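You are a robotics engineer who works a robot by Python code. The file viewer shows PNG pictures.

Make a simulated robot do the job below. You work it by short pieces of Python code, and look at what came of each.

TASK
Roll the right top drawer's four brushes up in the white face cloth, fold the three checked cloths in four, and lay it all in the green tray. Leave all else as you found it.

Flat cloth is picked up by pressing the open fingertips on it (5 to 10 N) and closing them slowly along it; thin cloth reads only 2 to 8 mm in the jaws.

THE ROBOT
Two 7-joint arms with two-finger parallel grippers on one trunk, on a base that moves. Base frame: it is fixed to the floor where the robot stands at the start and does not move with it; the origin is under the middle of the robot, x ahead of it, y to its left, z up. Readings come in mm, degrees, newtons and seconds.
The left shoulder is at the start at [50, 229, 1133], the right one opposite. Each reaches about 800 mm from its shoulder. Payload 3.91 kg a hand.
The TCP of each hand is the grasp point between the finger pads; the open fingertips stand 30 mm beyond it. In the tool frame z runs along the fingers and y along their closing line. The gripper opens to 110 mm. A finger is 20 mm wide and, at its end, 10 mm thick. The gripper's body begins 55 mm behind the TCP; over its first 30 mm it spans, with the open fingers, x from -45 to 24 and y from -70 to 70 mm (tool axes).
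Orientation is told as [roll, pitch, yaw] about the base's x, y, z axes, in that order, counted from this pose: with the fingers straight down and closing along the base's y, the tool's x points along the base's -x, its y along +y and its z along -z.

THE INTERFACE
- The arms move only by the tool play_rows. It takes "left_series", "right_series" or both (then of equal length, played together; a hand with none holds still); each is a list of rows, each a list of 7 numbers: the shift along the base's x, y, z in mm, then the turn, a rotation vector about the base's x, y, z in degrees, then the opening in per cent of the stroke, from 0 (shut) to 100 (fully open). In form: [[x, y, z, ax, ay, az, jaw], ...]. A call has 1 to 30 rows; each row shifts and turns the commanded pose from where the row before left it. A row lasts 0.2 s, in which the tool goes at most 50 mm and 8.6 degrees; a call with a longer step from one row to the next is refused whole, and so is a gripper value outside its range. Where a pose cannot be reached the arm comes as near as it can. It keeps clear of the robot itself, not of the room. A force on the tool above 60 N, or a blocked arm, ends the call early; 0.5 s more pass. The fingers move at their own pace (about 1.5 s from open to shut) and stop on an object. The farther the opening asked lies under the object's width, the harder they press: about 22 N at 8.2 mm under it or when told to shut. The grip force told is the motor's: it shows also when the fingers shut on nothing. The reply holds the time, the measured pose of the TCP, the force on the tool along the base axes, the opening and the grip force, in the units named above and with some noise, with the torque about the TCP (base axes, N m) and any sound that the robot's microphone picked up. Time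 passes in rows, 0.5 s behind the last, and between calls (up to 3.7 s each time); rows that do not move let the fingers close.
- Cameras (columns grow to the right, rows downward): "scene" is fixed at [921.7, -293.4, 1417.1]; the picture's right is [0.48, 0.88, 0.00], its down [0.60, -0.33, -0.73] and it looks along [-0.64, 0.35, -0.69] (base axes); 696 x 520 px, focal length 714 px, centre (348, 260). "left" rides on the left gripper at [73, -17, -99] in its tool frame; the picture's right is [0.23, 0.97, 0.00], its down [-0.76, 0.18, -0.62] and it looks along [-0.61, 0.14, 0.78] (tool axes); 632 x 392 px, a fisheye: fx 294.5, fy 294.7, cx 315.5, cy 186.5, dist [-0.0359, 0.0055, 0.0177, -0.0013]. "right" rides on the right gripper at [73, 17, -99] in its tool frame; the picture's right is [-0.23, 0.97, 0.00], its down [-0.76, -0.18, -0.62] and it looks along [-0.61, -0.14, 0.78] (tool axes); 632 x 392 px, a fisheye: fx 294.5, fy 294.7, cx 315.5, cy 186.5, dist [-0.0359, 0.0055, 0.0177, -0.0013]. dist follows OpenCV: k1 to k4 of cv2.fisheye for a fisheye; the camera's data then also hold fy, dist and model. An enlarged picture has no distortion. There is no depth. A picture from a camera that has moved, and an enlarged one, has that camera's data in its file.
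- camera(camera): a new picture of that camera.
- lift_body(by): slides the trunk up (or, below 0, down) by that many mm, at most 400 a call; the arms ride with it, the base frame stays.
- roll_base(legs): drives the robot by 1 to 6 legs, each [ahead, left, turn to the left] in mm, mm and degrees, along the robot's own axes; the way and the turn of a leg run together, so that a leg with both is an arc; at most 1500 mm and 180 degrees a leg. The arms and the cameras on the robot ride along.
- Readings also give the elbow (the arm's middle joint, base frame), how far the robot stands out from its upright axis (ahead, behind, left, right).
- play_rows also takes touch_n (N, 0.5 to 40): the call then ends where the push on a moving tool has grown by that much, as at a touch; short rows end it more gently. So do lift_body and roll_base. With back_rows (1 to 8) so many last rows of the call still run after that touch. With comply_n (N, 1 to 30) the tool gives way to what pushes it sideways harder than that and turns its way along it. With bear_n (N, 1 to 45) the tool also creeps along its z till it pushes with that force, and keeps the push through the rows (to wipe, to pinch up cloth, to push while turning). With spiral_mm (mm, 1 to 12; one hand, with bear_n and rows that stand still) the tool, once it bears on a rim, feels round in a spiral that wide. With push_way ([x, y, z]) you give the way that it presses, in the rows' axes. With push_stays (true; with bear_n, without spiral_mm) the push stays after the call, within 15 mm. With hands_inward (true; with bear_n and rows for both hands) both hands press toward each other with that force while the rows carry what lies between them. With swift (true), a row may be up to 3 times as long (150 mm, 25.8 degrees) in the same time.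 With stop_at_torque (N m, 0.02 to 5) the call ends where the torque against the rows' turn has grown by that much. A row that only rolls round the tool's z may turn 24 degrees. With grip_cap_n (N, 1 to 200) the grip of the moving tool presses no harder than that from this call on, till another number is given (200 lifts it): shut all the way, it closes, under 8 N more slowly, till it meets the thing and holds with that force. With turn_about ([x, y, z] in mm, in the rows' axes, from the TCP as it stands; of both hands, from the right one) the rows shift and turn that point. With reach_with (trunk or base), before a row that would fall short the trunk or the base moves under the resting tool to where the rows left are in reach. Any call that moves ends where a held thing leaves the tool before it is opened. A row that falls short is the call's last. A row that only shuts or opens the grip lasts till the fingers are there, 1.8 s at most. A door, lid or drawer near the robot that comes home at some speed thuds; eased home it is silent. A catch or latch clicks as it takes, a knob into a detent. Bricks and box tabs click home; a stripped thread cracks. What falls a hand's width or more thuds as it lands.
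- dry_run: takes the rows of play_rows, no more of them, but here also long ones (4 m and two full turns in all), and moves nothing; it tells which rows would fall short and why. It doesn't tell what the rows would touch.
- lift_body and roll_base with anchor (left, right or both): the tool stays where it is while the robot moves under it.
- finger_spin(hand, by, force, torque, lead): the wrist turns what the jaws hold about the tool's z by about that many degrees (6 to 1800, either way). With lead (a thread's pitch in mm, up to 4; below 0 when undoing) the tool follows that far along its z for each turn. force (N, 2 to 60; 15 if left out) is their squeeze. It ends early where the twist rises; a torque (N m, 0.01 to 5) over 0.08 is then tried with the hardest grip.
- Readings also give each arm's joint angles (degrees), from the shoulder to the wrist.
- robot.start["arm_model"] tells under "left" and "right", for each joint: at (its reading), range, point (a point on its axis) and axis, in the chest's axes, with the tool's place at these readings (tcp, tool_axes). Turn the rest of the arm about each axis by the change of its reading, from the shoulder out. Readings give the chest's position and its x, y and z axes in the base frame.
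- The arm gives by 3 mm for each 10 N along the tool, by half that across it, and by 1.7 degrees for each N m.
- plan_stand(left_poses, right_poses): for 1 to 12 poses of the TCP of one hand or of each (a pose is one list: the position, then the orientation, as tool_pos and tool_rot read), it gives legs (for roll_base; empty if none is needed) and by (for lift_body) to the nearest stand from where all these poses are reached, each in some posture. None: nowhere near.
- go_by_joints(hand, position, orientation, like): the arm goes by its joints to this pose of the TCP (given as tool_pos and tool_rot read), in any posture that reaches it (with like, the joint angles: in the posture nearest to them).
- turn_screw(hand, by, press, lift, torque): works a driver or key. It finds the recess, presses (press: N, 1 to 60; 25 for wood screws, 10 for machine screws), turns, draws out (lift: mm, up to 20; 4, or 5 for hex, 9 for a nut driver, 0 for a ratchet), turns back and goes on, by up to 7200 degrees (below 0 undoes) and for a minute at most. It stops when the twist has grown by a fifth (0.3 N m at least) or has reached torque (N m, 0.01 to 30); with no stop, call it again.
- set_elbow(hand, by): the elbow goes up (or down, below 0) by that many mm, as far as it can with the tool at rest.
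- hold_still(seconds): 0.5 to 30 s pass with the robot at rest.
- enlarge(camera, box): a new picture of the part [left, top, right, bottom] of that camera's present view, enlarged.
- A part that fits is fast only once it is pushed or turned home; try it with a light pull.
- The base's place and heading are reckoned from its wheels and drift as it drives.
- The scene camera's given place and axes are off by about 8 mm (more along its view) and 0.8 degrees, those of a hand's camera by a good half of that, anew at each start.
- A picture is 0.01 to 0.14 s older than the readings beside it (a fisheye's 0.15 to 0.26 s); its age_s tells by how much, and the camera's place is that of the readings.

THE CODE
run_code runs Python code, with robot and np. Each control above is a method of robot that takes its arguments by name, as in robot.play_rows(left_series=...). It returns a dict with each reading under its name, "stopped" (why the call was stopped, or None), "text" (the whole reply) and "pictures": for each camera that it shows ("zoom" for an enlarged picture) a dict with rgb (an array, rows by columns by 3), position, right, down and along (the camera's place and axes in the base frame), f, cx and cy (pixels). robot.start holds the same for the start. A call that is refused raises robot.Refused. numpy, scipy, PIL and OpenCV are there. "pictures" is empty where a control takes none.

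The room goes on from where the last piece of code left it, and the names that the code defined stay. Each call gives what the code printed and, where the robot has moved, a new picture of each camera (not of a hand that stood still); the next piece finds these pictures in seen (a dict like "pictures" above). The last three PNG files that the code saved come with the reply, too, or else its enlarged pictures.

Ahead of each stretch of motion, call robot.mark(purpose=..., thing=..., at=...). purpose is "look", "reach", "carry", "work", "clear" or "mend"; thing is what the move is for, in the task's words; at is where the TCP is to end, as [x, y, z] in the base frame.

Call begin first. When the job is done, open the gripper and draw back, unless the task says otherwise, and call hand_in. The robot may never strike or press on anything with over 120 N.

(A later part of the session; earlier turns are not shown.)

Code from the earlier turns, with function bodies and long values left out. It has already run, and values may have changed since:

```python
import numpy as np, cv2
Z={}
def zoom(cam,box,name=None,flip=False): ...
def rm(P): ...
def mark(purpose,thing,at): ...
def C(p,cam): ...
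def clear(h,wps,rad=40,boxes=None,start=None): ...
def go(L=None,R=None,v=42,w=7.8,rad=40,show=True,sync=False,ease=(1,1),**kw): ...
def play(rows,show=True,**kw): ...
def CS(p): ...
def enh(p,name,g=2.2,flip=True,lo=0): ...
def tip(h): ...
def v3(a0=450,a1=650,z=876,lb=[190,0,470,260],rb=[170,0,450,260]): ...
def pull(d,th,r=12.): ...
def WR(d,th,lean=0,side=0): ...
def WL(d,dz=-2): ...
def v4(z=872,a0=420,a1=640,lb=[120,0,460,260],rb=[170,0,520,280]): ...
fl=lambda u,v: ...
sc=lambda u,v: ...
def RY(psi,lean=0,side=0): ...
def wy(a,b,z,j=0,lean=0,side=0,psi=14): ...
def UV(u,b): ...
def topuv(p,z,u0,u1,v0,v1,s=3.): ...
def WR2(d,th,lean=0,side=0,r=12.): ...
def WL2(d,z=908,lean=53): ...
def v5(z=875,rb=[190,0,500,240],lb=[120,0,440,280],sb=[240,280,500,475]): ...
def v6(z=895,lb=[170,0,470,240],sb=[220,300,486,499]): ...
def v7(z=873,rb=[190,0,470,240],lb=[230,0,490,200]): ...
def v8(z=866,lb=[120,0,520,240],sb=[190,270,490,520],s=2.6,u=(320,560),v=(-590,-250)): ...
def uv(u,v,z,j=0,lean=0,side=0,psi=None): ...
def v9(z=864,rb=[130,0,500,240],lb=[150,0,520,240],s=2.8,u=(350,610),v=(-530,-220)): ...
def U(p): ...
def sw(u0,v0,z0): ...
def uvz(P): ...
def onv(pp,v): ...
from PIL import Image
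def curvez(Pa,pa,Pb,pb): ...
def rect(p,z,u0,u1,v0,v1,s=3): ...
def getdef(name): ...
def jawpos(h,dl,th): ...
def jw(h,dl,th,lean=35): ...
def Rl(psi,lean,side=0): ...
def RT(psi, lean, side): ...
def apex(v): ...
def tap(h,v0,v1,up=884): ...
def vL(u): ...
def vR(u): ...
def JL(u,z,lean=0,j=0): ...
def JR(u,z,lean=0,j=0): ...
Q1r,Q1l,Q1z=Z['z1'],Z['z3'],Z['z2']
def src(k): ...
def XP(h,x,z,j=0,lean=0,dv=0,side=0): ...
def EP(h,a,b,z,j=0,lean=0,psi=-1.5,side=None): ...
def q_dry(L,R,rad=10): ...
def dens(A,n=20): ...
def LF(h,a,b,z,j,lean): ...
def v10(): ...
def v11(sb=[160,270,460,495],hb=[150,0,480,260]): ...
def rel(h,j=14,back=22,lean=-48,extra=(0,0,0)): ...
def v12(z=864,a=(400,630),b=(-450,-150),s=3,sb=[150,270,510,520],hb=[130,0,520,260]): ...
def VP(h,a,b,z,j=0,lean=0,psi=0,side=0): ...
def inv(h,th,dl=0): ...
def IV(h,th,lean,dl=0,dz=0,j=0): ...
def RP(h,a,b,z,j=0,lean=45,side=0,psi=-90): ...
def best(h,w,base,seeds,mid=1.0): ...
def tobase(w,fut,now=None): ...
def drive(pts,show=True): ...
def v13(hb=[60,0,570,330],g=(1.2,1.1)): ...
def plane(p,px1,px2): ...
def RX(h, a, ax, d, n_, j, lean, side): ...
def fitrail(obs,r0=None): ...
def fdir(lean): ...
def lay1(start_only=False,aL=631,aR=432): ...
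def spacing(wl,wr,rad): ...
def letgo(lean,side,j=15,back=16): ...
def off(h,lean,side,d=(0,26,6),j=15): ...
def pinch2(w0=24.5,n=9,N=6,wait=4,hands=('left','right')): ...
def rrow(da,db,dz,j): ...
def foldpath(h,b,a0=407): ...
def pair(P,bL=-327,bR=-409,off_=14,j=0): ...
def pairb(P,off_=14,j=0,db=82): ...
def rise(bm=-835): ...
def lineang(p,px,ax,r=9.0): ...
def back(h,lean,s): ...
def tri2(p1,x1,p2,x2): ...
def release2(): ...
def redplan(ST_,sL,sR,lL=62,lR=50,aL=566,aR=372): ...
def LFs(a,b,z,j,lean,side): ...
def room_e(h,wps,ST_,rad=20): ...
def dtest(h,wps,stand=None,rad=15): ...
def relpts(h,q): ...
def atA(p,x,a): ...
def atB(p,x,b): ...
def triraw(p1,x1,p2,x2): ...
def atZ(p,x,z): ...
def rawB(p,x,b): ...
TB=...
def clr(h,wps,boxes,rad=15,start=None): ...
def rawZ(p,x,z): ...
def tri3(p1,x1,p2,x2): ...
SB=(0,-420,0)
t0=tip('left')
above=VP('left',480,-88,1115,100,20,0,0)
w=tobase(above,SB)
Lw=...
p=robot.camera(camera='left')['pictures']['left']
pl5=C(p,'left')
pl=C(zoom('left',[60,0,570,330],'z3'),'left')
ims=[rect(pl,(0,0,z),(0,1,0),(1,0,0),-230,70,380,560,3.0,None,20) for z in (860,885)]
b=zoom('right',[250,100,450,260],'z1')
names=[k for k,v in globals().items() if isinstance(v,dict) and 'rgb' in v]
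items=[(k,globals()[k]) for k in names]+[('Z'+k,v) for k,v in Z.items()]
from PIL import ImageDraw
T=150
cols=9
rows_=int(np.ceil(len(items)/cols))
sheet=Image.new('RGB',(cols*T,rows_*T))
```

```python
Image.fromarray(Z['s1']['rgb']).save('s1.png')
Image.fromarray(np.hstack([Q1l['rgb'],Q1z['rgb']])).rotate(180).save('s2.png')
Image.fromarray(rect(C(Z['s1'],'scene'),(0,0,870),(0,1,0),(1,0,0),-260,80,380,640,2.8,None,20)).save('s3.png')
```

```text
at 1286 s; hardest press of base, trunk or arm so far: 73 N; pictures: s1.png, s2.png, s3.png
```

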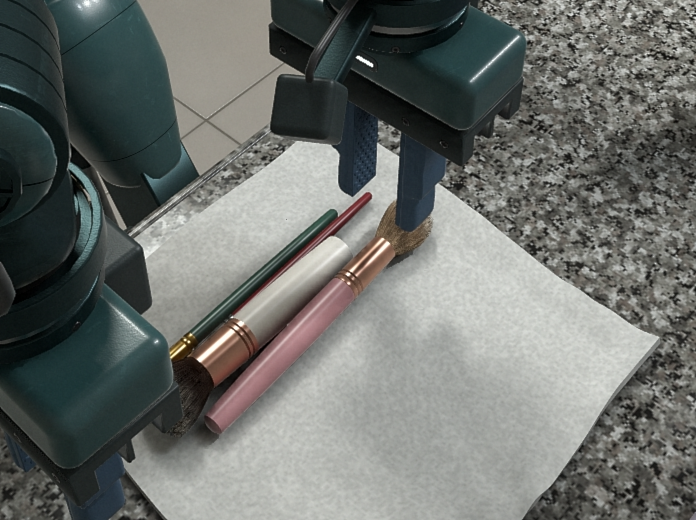

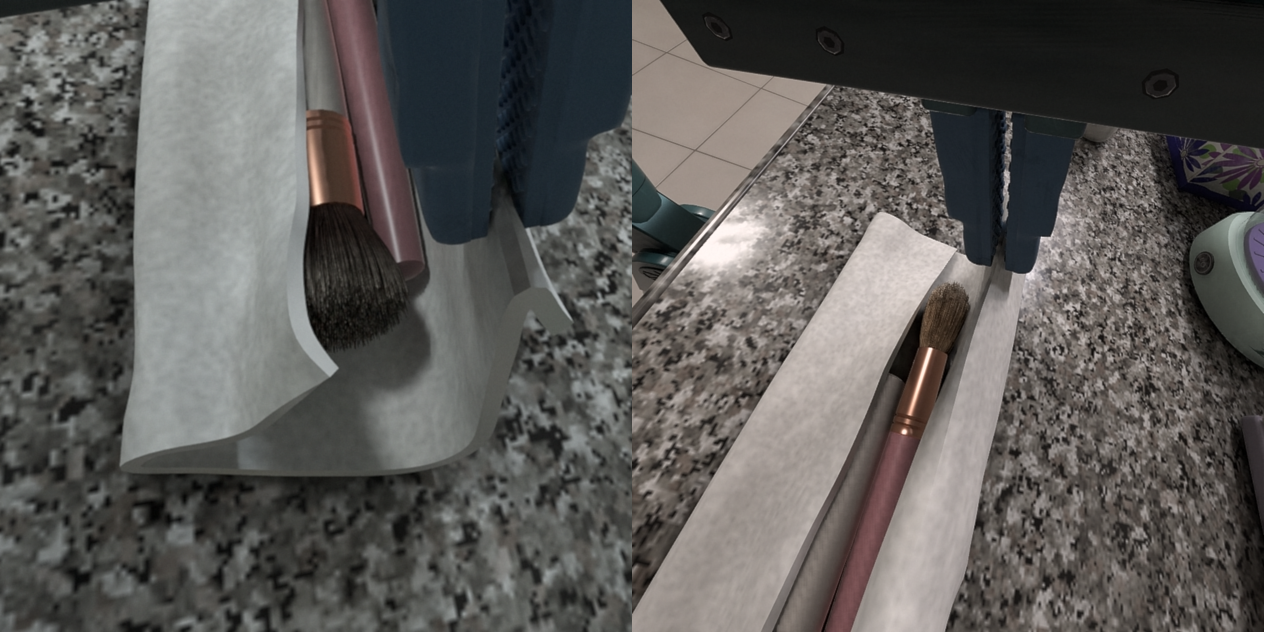

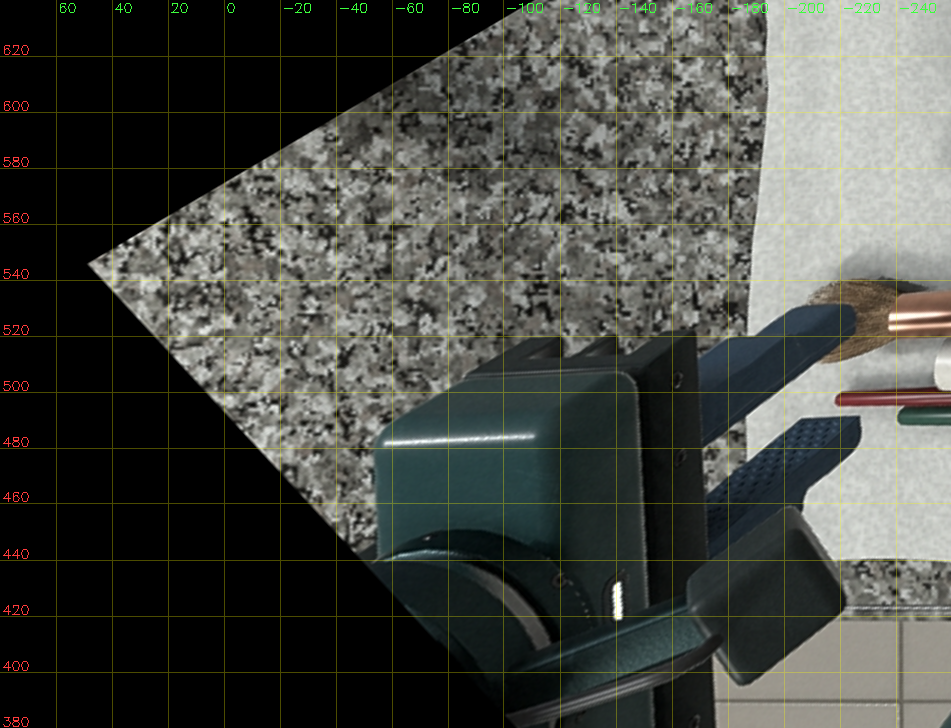

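```python
Lw=[VP('left',474,-80,1000,100,8),VP('left',470,-75,912,102,-2)]
print(dtest('left',Lw+[VP('left',470,-75,863,102,-2),VP('left',447,-75,863,55,-2)]))
mark('reach','brushes rolled in the white face cloth',VP('left',470,-75,863,102,-2)[0])
go(L=Lw,v=34,w=6,rad=40)
print(tip('left'))
pl=C(zoom('left',[120,0,520,300],'z3'),'left'); enh(Z['z3'],'z3',1.0,True)
ims=[rect(pl,(0,0,z),(0,1,0),(1,0,0),-200,70,380,540,3.2,None,20) for z in (860,880)]
Image.fromarray(np.vstack(ims)).save('t1.png'); print(rm(pl['position']).round())
b=zoom('right',[320,150,400,230],'z1'); enh(b,'z1',1.2,True)
```

```text
(11, 'every row is in reach', [51, 61, -60, 97, -107, 89, -58], 11)
t=1288.3
 left: [470.4 -74.4 942. ] z[-0.04 -0.   -1.  ] y[-1.    0.    0.04] F[-0.9  0.   0.6] w=100.1 g=0.1 q=[58, 58, -58, 94, -105, 96, -59] elb=[ 210.   62. 1115.]
 right: [ 381.8 -419.4  931.8] z[ 0.65  0.5  -0.58] y[-0.67  0.   -0.74] F[ 0.5 -0.6 -0.7] w=0.0 g=17.1 q=[7, 18, -45, 130, 5, -68, -49] elb=[ 101. -730.  905.]
 chest [   2. -421. 1201.] hd -0.3
[469.3 -74.5 912. ]
[ 485. -142. 1034.]
at 1288 s; hardest press of base, trunk or arm so far: 73 N; pictures: scene, left, z3.png, t1.png, z1.png
```

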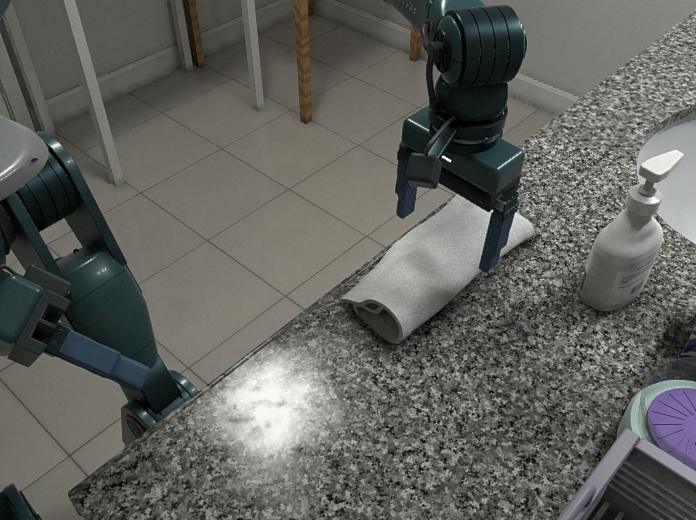

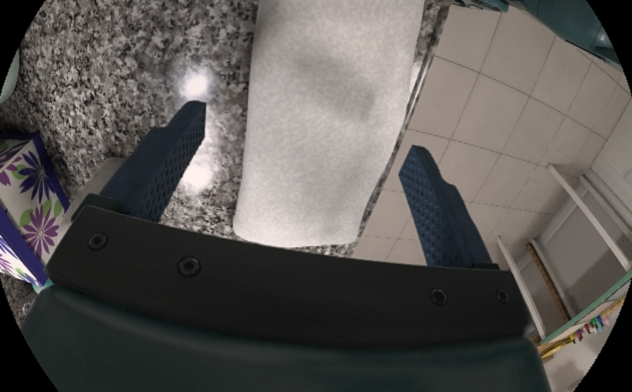

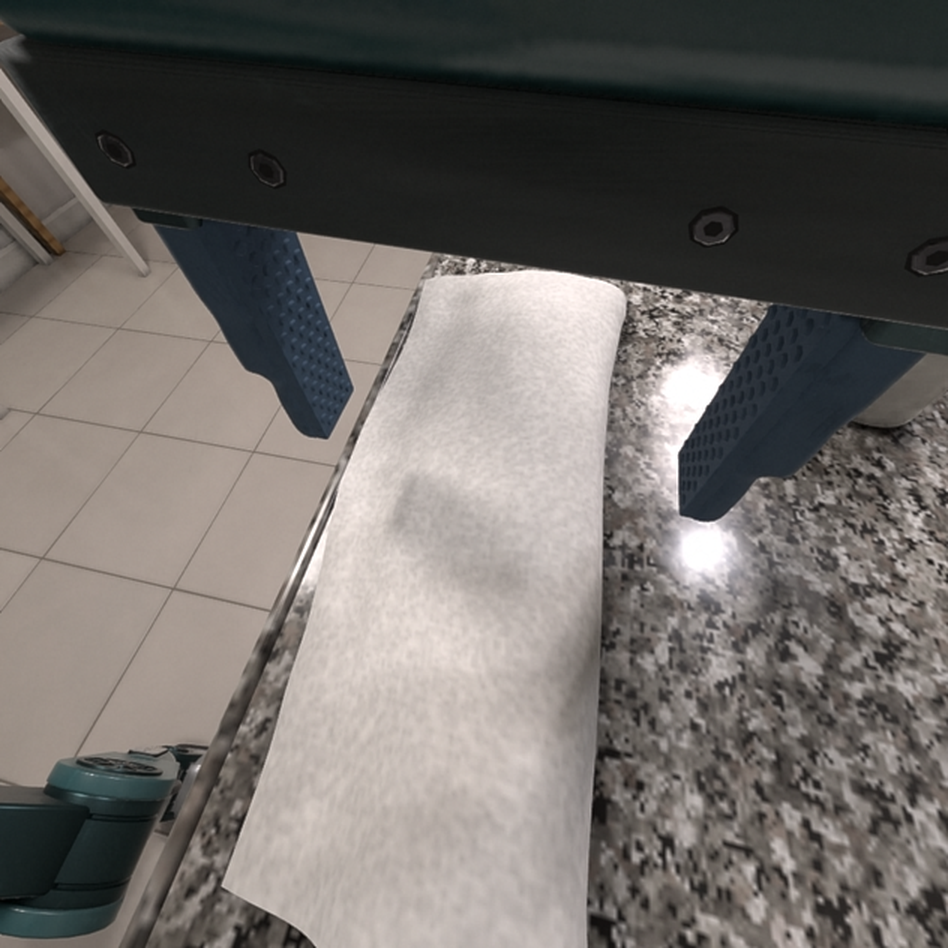

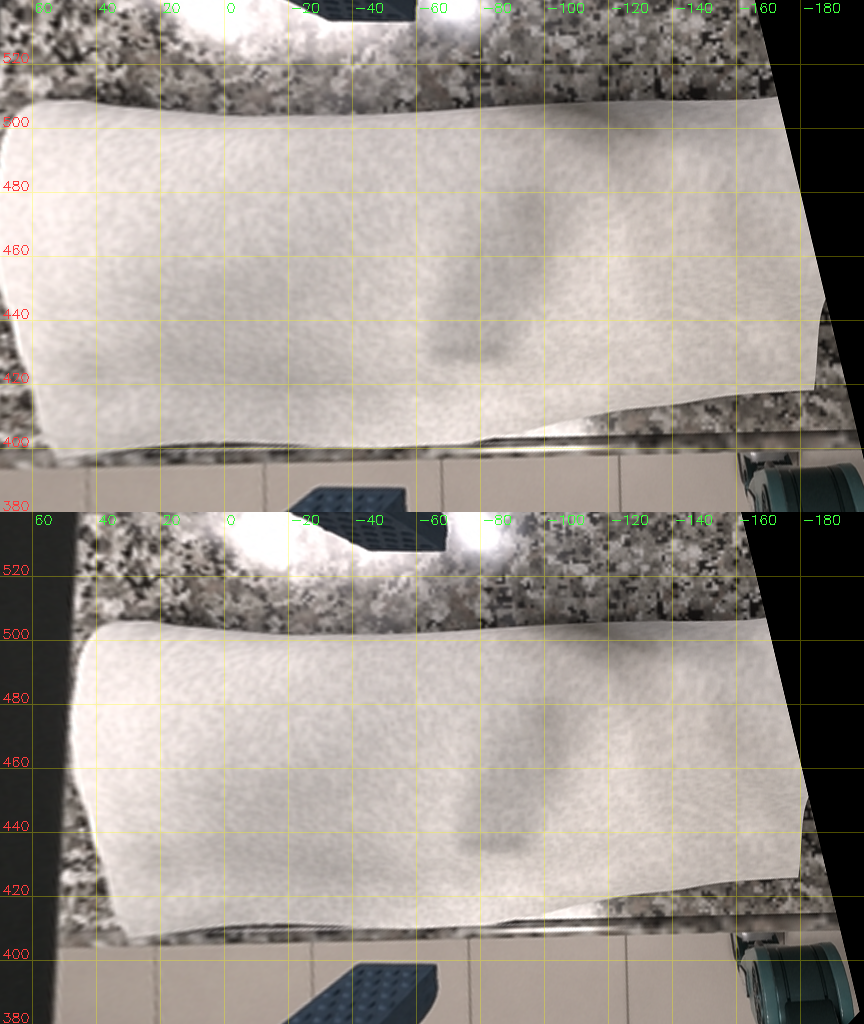

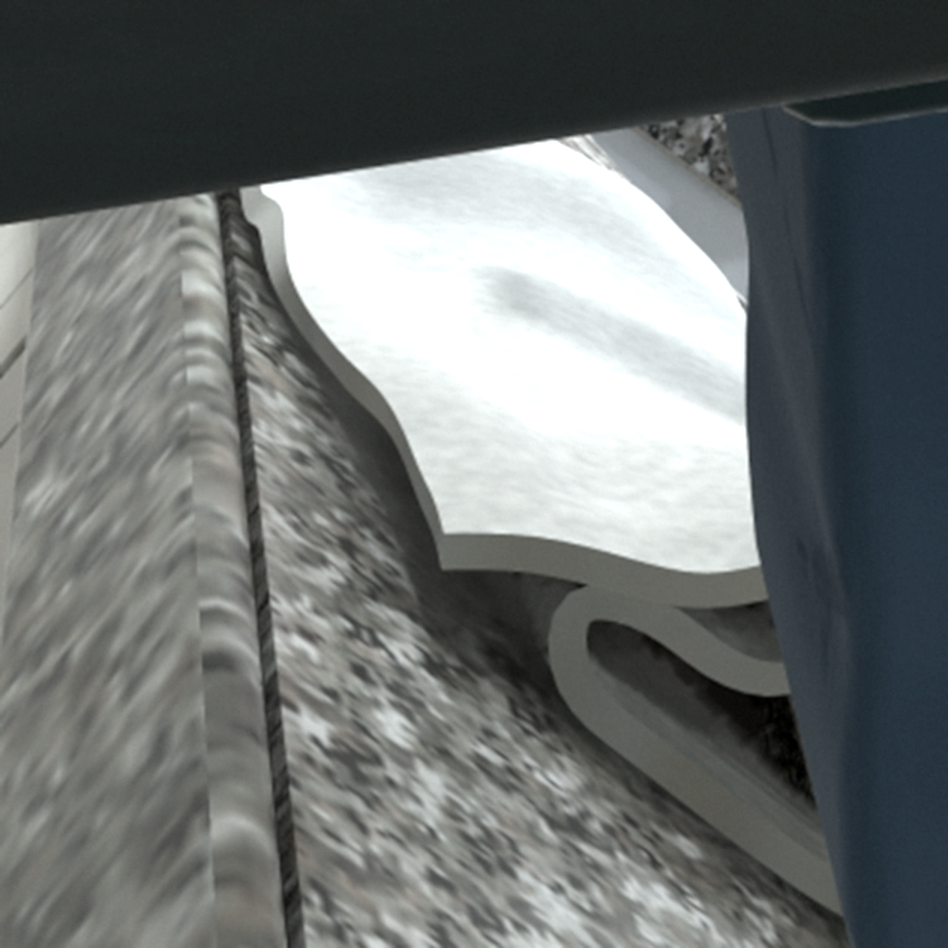

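```python
go(L=[VP('left',468,-75,878,102,-2)],v=16,rad=5,show=False)
r=play({'left_series':[rrow(0,0,-3,102)]*7},touch_n=2.5)
print(tip('left'))
enh(zoom('left',[120,0,520,300],'z3'),'z3',1.0,True)
enh(zoom('right',[320,150,400,230],'z1'),'z1',1.2,True)
zoom('scene',[325,180,550,355],'z2');
```

```text
t=1291.7 STOP: stopped in row 7 (left hand): the force on the tool changed by as much as was asked; the commanded pose now lies on the row's line, as far along as the tool got
 left: [469.7 -75.4 890.6] z[-0.03 -0.   -1.  ] y[-1.    0.    0.03] F[-1.2 -0.   1.8] w=100.1 g=0.1 q=[53, 57, -60, 91, -108, 90, -60] elb=[ 207.   57. 1098.]
 right: [ 381.7 -419.5  931.8] z[ 0.65  0.5  -0.58] y[-0.67  0.   -0.74] F[ 0.7 -0.8 -0.7] w=0.0 g=18.0 q=[7, 18, -45, 130, 5, -68, -49] elb=[ 101. -730.  905.]
 chest [   1. -421. 1201.] hd -0.3
[468.7 -75.4 860.6]
at 1292 s; hardest press of base, trunk or arm so far: 73 N; pictures: scene, left, z3.png, z1.png, z2.png
```

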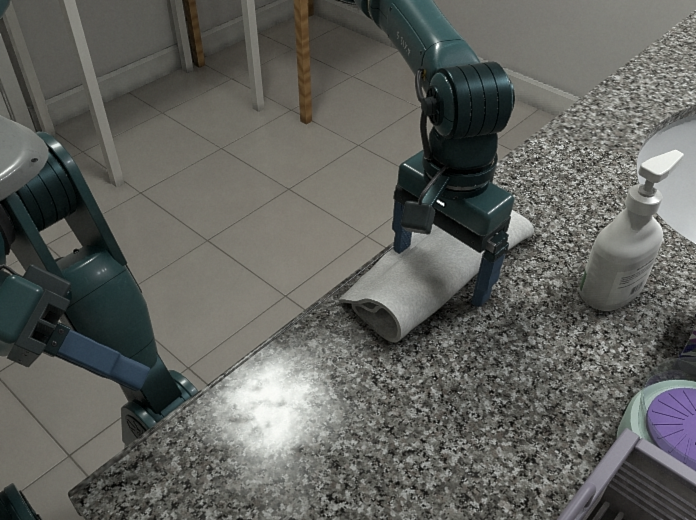

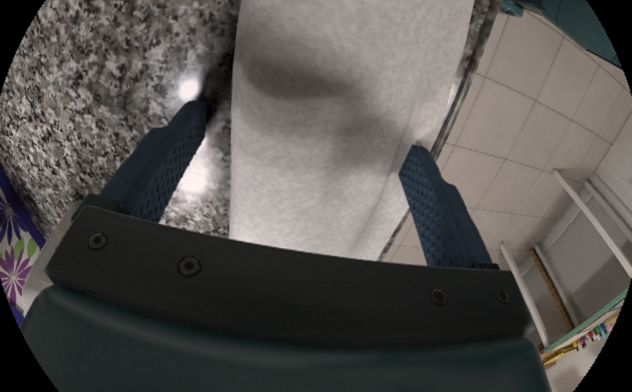

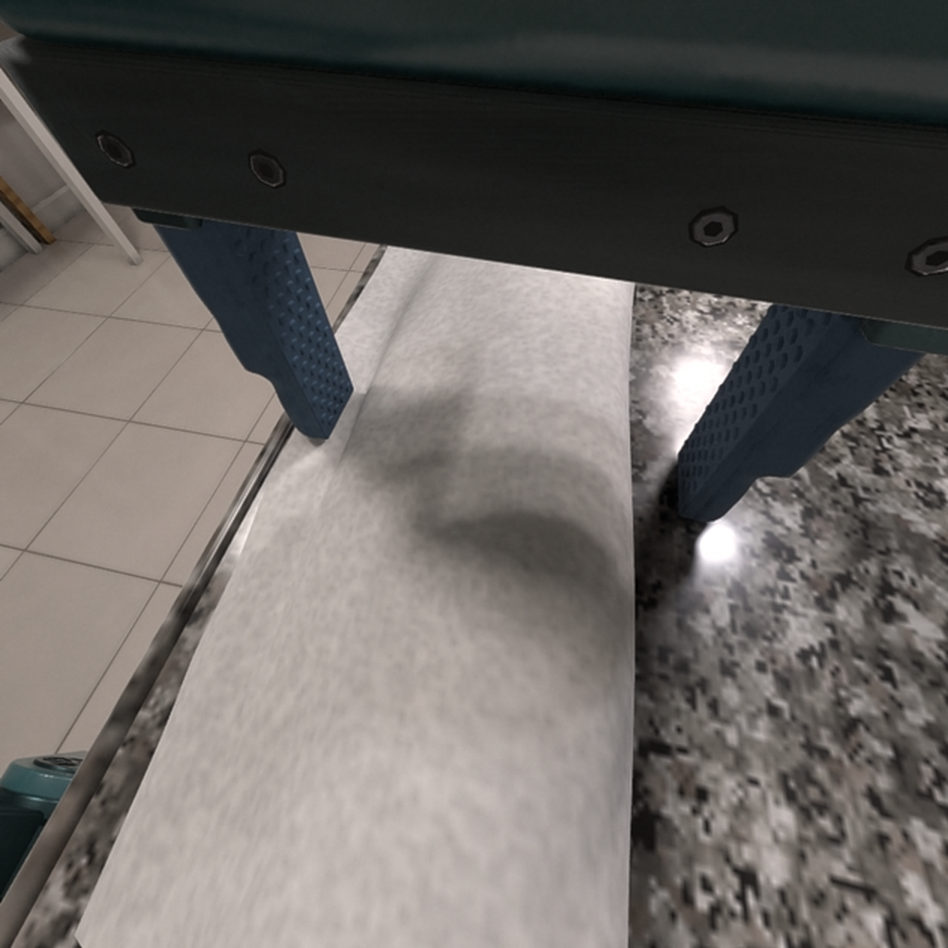

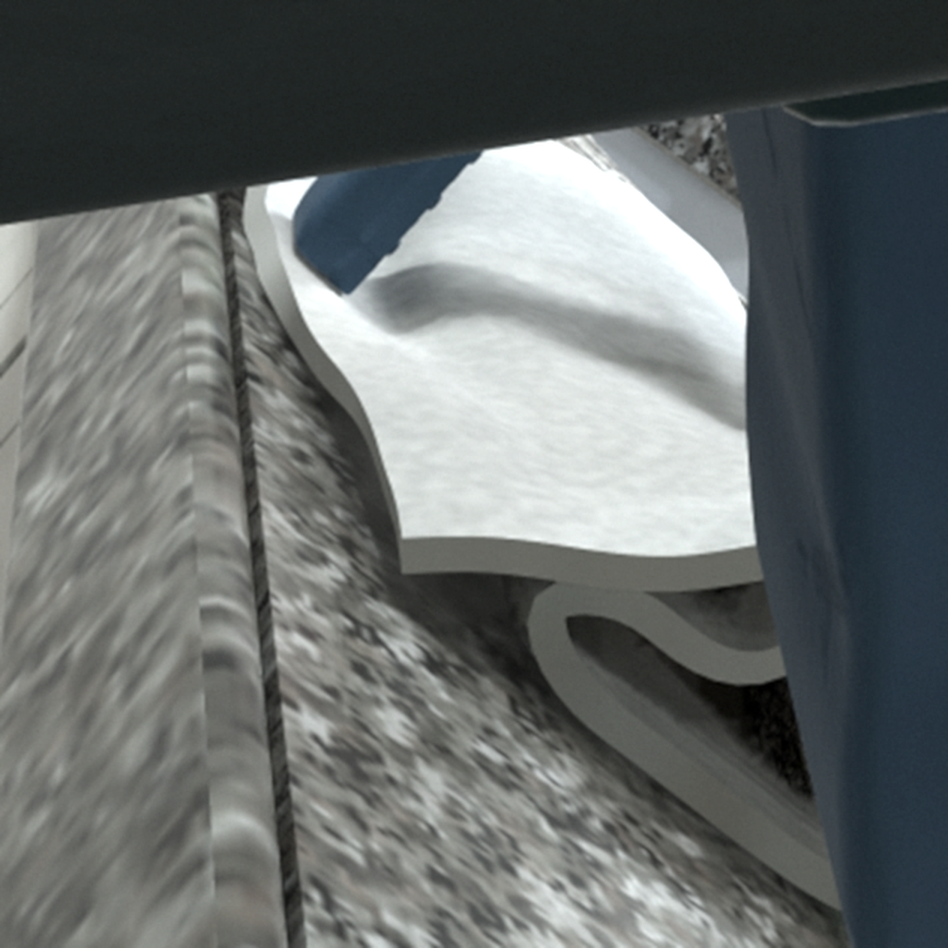

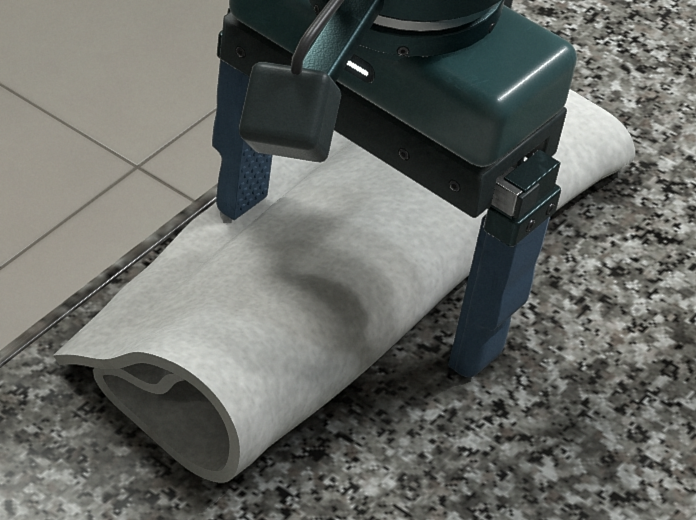

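```python
mark('work','brushes rolled in the white face cloth',(452,-75,891))
rows=[rrow(-2.5,0,0.15,100-5*(i+1)) for i in range(7)]
r=play({'left_series':rows},grip_cap_n=10)
print(tip('left'))
enh(zoom('left',[120,0,520,300],'z3'),'z3',1.0,True)
enh(zoom('right',[320,150,400,230],'z1'),'z1',1.2,True)
zoom('scene',[325,180,550,355],'z2');
```

```text
t=1294.1
 left: [451.5 -74.1 891.4] z[-0.03  0.01 -1.  ] y[-1.    0.    0.03] F[-0.4 -0.4  1.8] w=64.3 g=0.6 q=[51, 60, -60, 96, -108, 89, -58] elb=[ 194.   67. 1102.]
 right: [ 381.7 -419.5  931.9] z[ 0.65  0.5  -0.58] y[-0.67  0.   -0.74] F[ 0.7 -0.9 -0.8] w=0.0 g=17.1 q=[7, 18, -45, 130, 5, -68, -49] elb=[ 101. -730.  905.]
 chest [   1. -421. 1201.] hd -0.3
[450.5 -74.  861.4]
at 1294 s; hardest press of base, trunk or arm so far: 73 N; pictures: scene, left, z3.png, z1.png, z2.png
```

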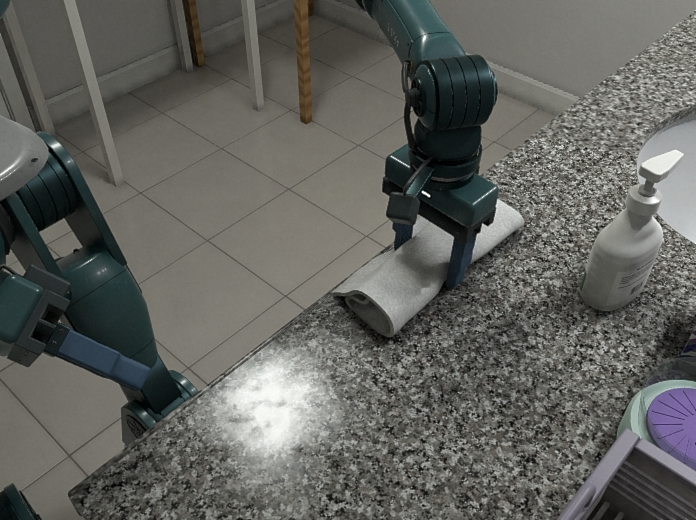

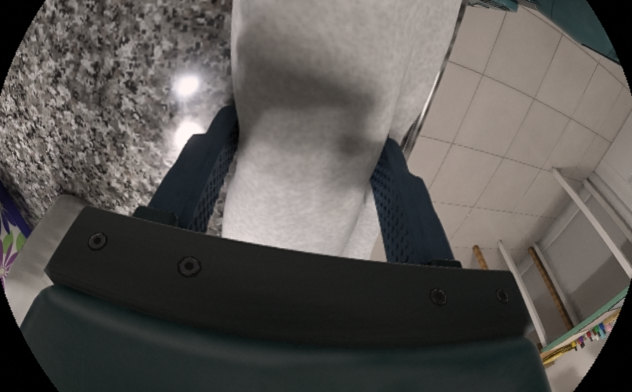

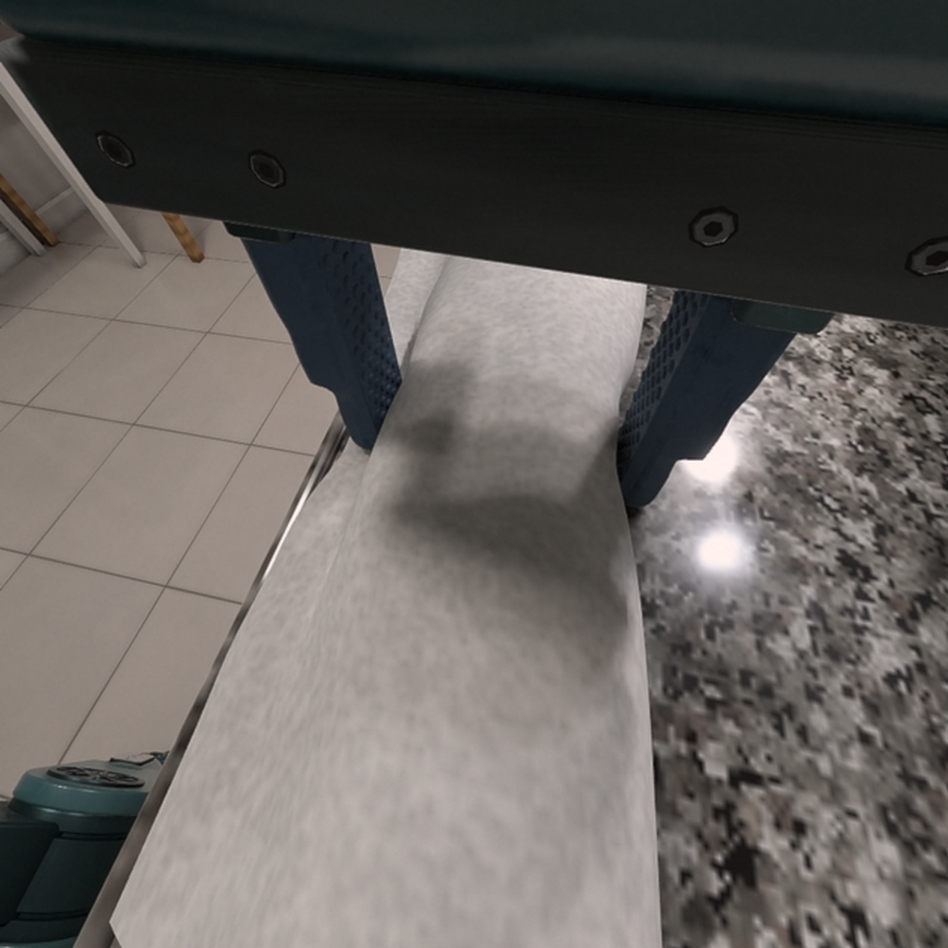

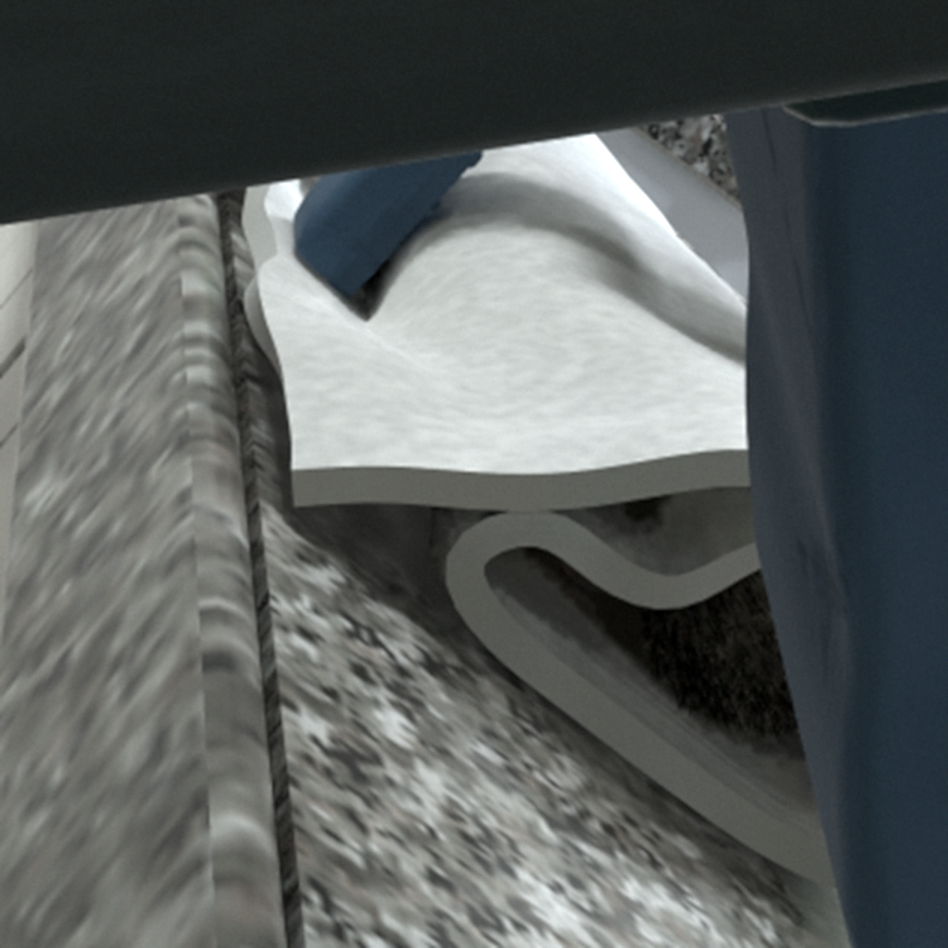

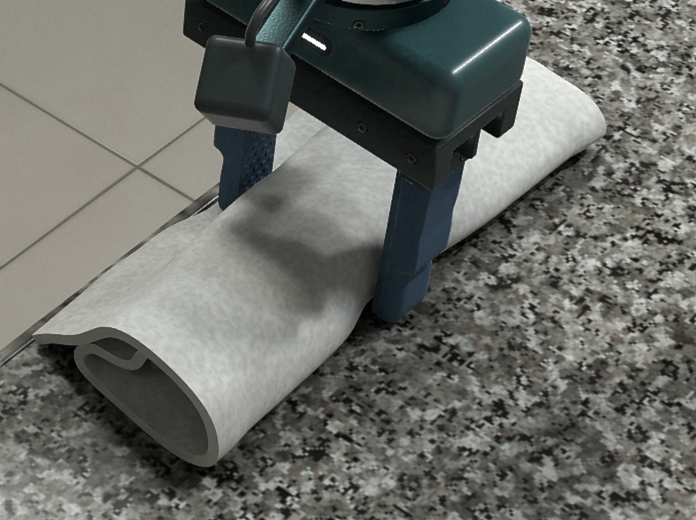

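```python
rows=[rrow(-2.5,0,0.15,65-5*(i+1)) for i in range(4)]
r=play({'left_series':rows},grip_cap_n=10)
print(tip('left'))
enh(zoom('left',[120,0,520,300],'z3'),'z3',1.0,True)
enh(zoom('right',[320,150,400,230],'z1'),'z1',1.2,True)
zoom('scene',[315,180,540,355],'z2');
```

```text
t=1295.4
 left: [441.3 -74.3 891.7] z[-0.03  0.   -1.  ] y[-1.    0.    0.03] F[-1.  -0.6  2.6] w=45.9 g=1.8 q=[50, 62, -60, 98, -107, 88, -57] elb=[ 186.   72. 1105.]
 right: [ 381.7 -419.5  931.9] z[ 0.65  0.5  -0.58] y[-0.67  0.   -0.74] F[ 0.6 -1.  -0.8] w=0.0 g=17.6 q=[7, 18, -45, 130, 5, -68, -49] elb=[ 101. -730.  905.]
 chest [   1. -421. 1201.] hd -0.3
[440.4 -74.3 861.7]
at 1297 s; hardest press of base, trunk or arm so far: 73 N; pictures: scene, left, z3.png, z1.png, z2.png
```

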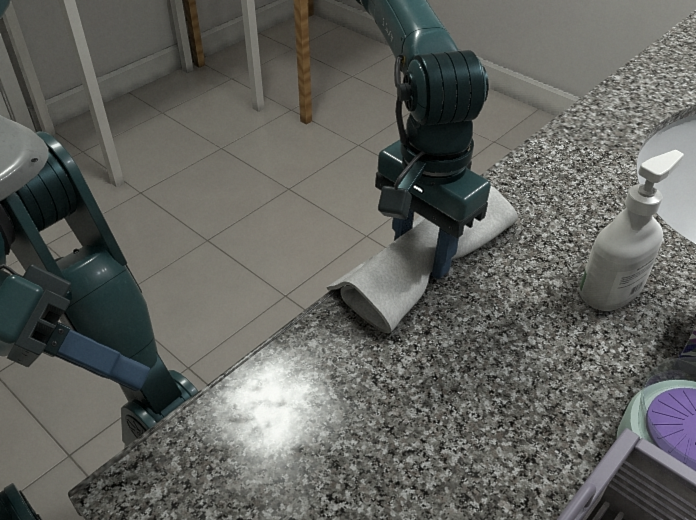

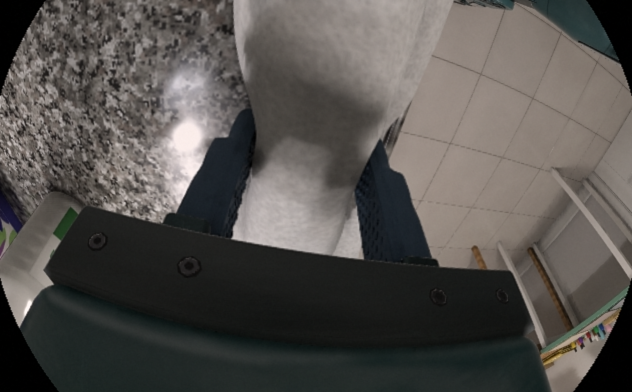

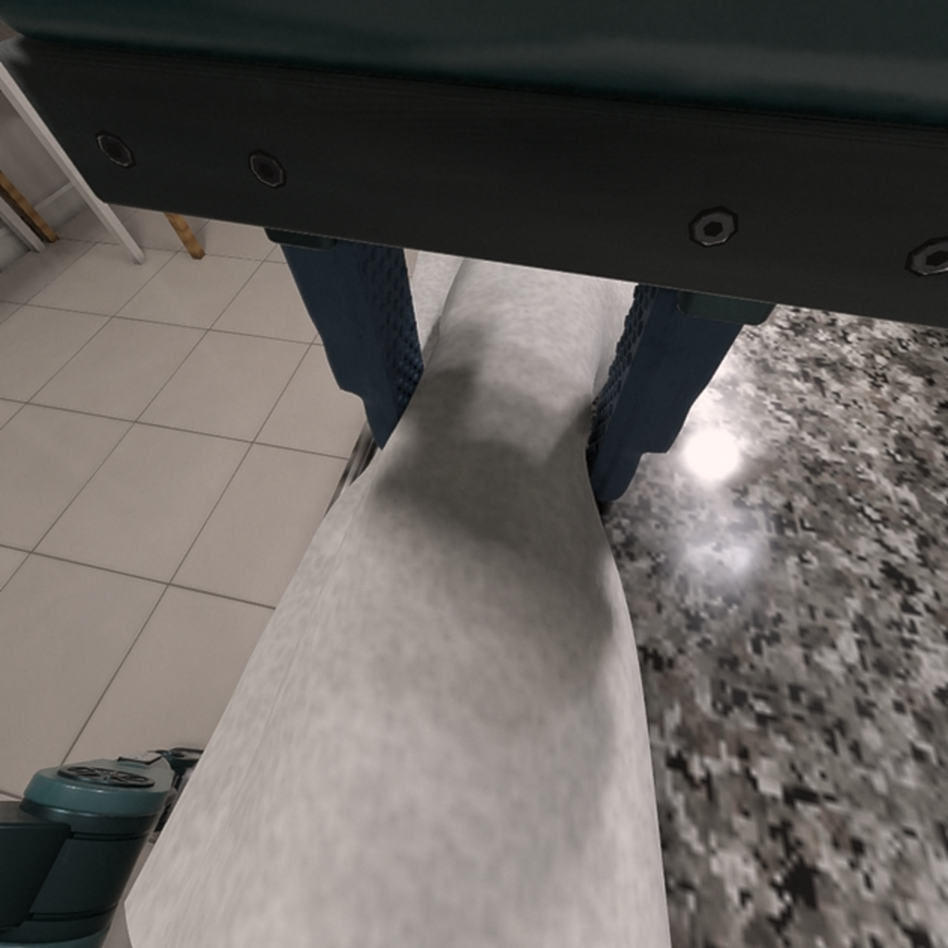

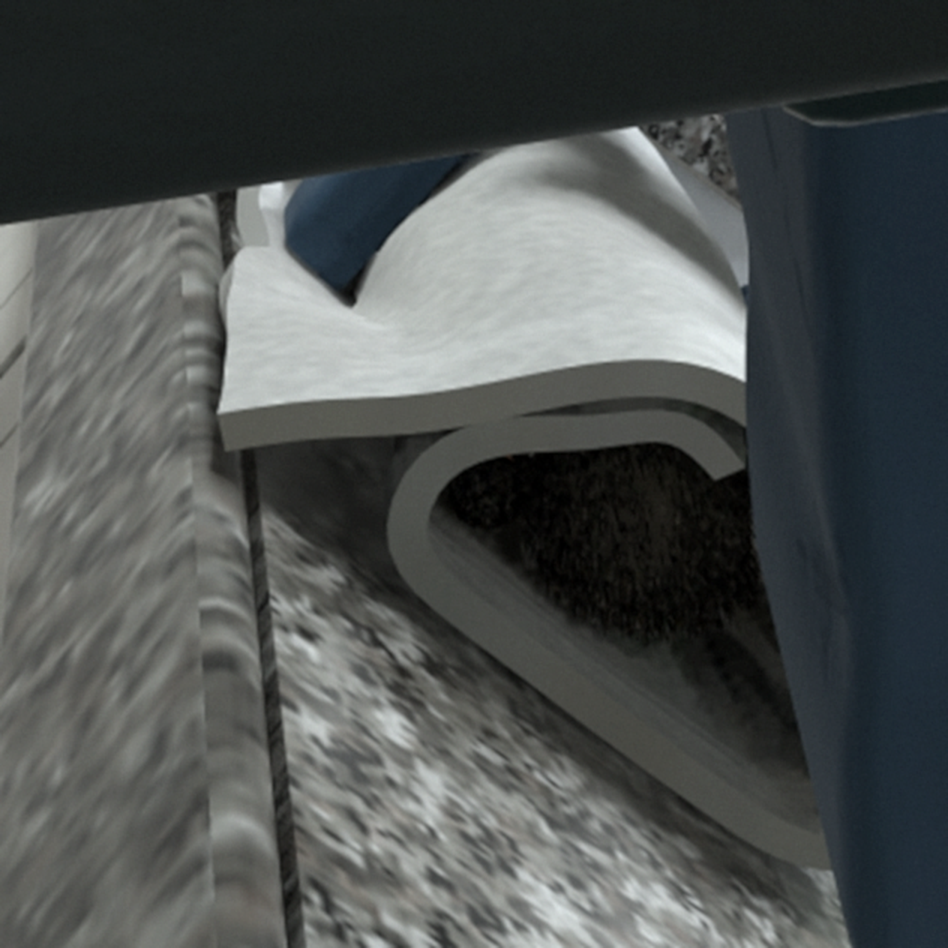

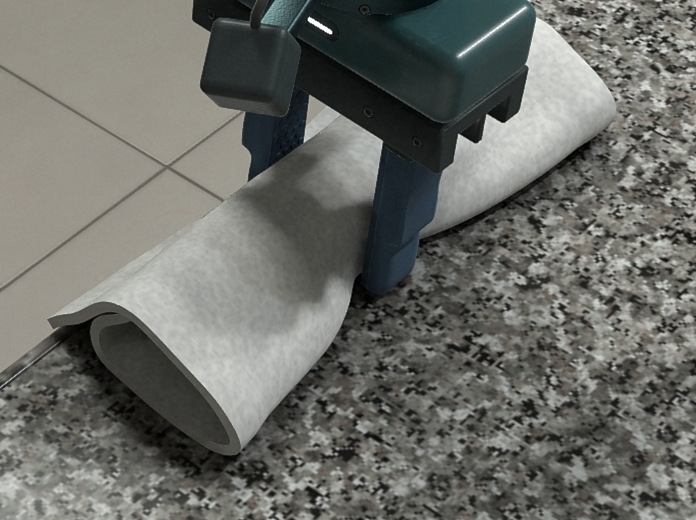

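```python
r=play({'left_series':[rrow(-2,0,0.2,38),rrow(0,0,0,0)]},grip_cap_n=10)
print(tip('left'))
enh(zoom('left',[120,0,520,300],'z3'),'z3',1.0,True)
enh(zoom('right',[320,150,400,230],'z1'),'z1',1.8,True)
zoom('scene',[315,180,540,355],'z2');
```

```text
t=1300.1
 left: [439.8 -74.1 891.9] z[-0.03  0.   -1.  ] y[-1.   -0.    0.03] F[-0.9 -0.1  2.4] w=42.5 g=6.1 q=[50, 62, -60, 99, -107, 88, -57] elb=[ 185.   72. 1105.]
 right: [ 381.7 -419.5  931.9] z[ 0.65  0.5  -0.58] y[-0.67  0.   -0.74] F[ 0.6 -0.8 -0.8] w=0.0 g=17.4 q=[7, 18, -45, 130, 5, -68, -49] elb=[ 101. -730.  905.]
 chest [   1. -421. 1201.] hd -0.3
[438.8 -74.  861.9]
at 1300 s; hardest press of base, trunk or arm so far: 73 N; pictures: scene, left, z3.png, z1.png, z2.png
```

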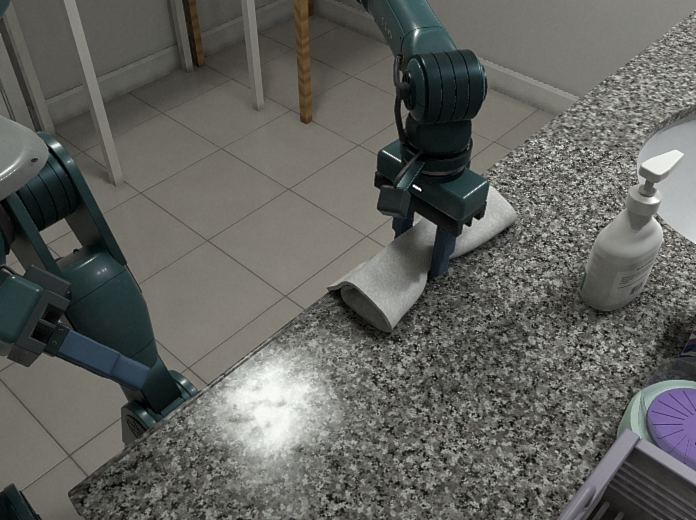

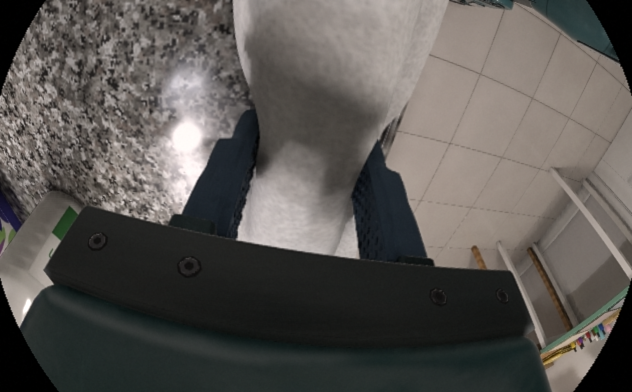

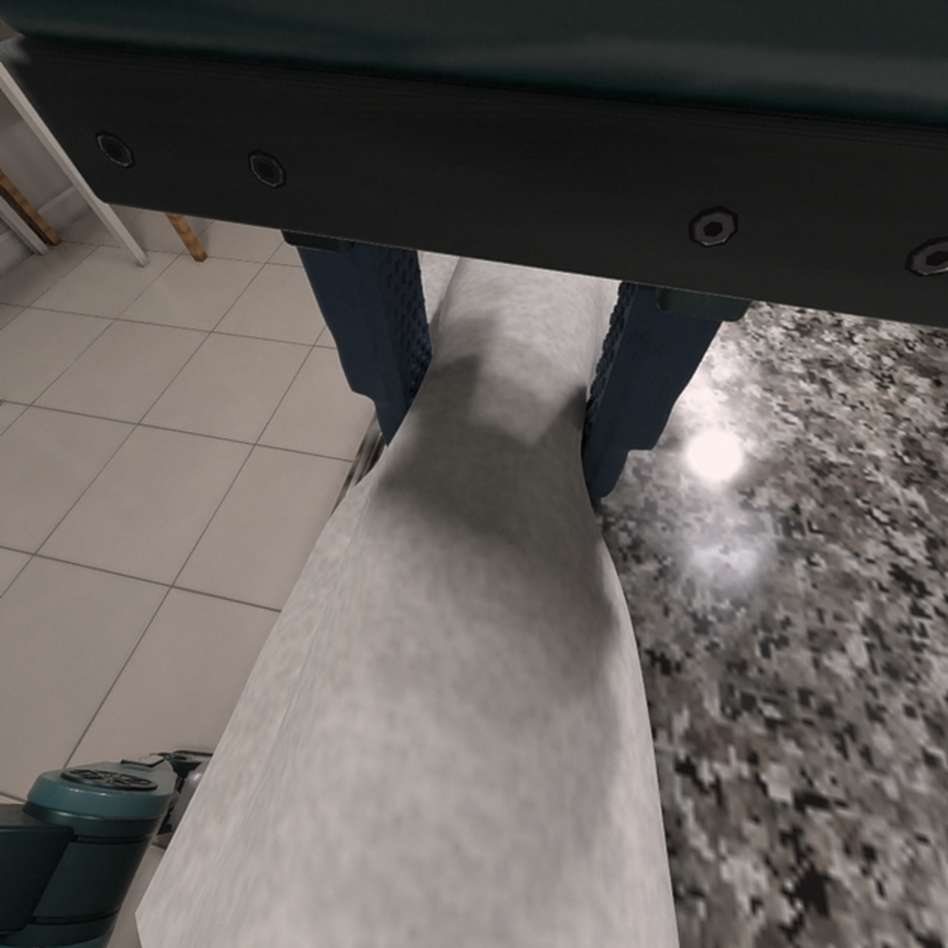

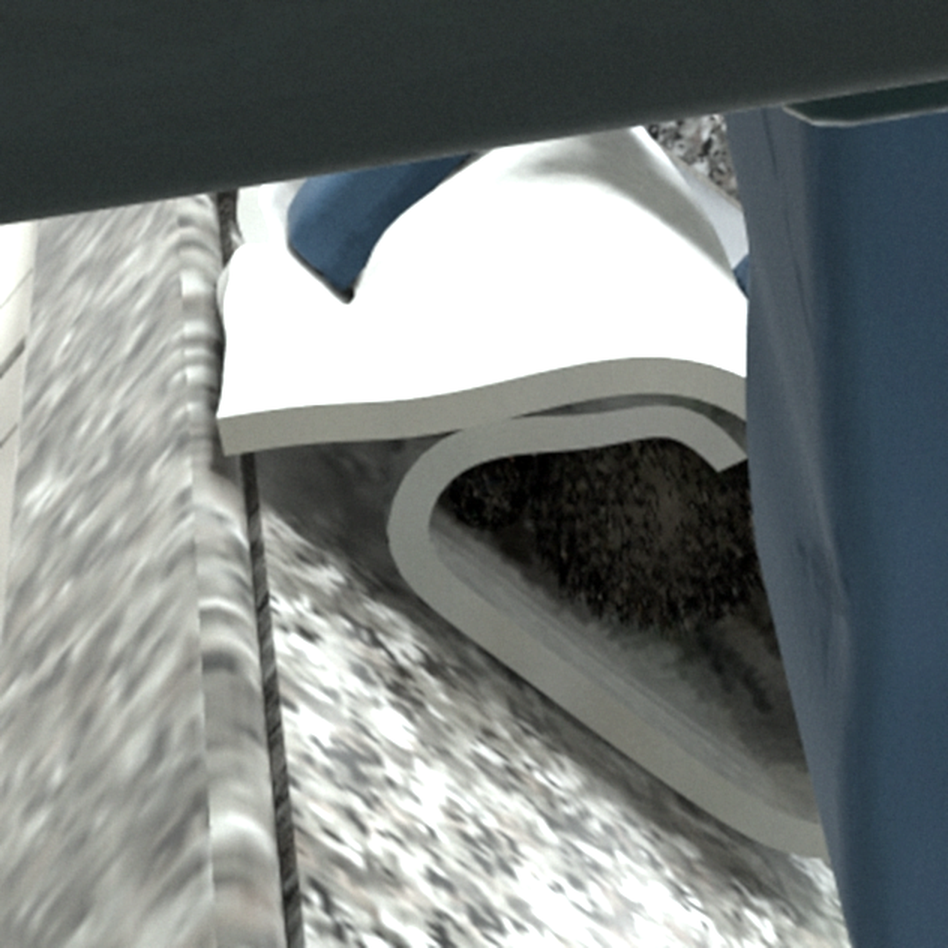

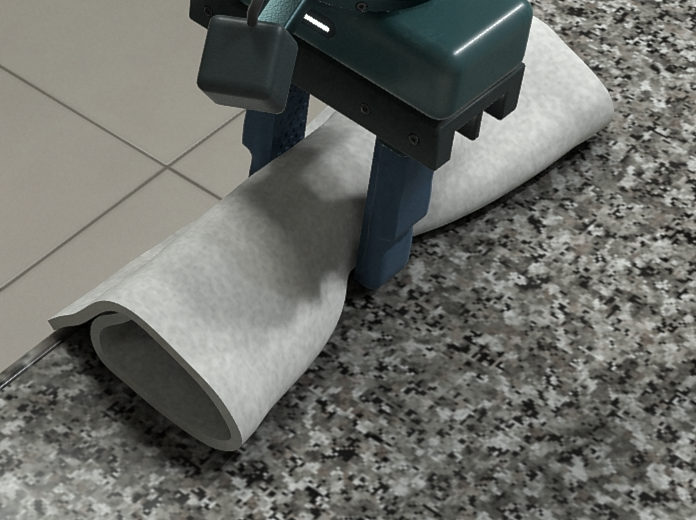

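```python
mark('carry','brushes rolled in the white face cloth',VP('left',475,-75,915,0,4)[0])
go(L=[VP('left',440,-74,878,0,-2),VP('left',472,-75,915,0,4)],v=10,w=3,rad=15)
print(tip('left'))
enh(zoom('left',[120,0,520,300],'z3'),'z3',1.0,True)
enh(zoom('right',[200,130,400,260],'z1'),'z1',1.5,True)
zoom('scene',[315,120,560,340],'z2');
```

```text
t=1302.2
 left: [469.4 -75.4 944.6] z[ 0.07 -0.   -1.  ] y[-1.    0.   -0.07] F[-1.4 -0.  -0.4] w=27.7 g=8.3 q=[56, 62, -57, 99, -107, 91, -57] elb=[ 195.   72. 1118.]
 right: [ 381.7 -419.4  931.8] z[ 0.65  0.5  -0.58] y[-0.67  0.   -0.74] F[ 0.7 -0.8 -0.8] w=0.0 g=17.0 q=[7, 18, -45, 130, 5, -68, -49] elb=[ 101. -730.  905.]
 chest [   2. -421. 1201.] hd -0.3
[471.5 -75.4 914.7]
at 1304 s; hardest press of base, trunk or arm so far: 73 N; pictures: scene, left, z3.png, z1.png, z2.png
```

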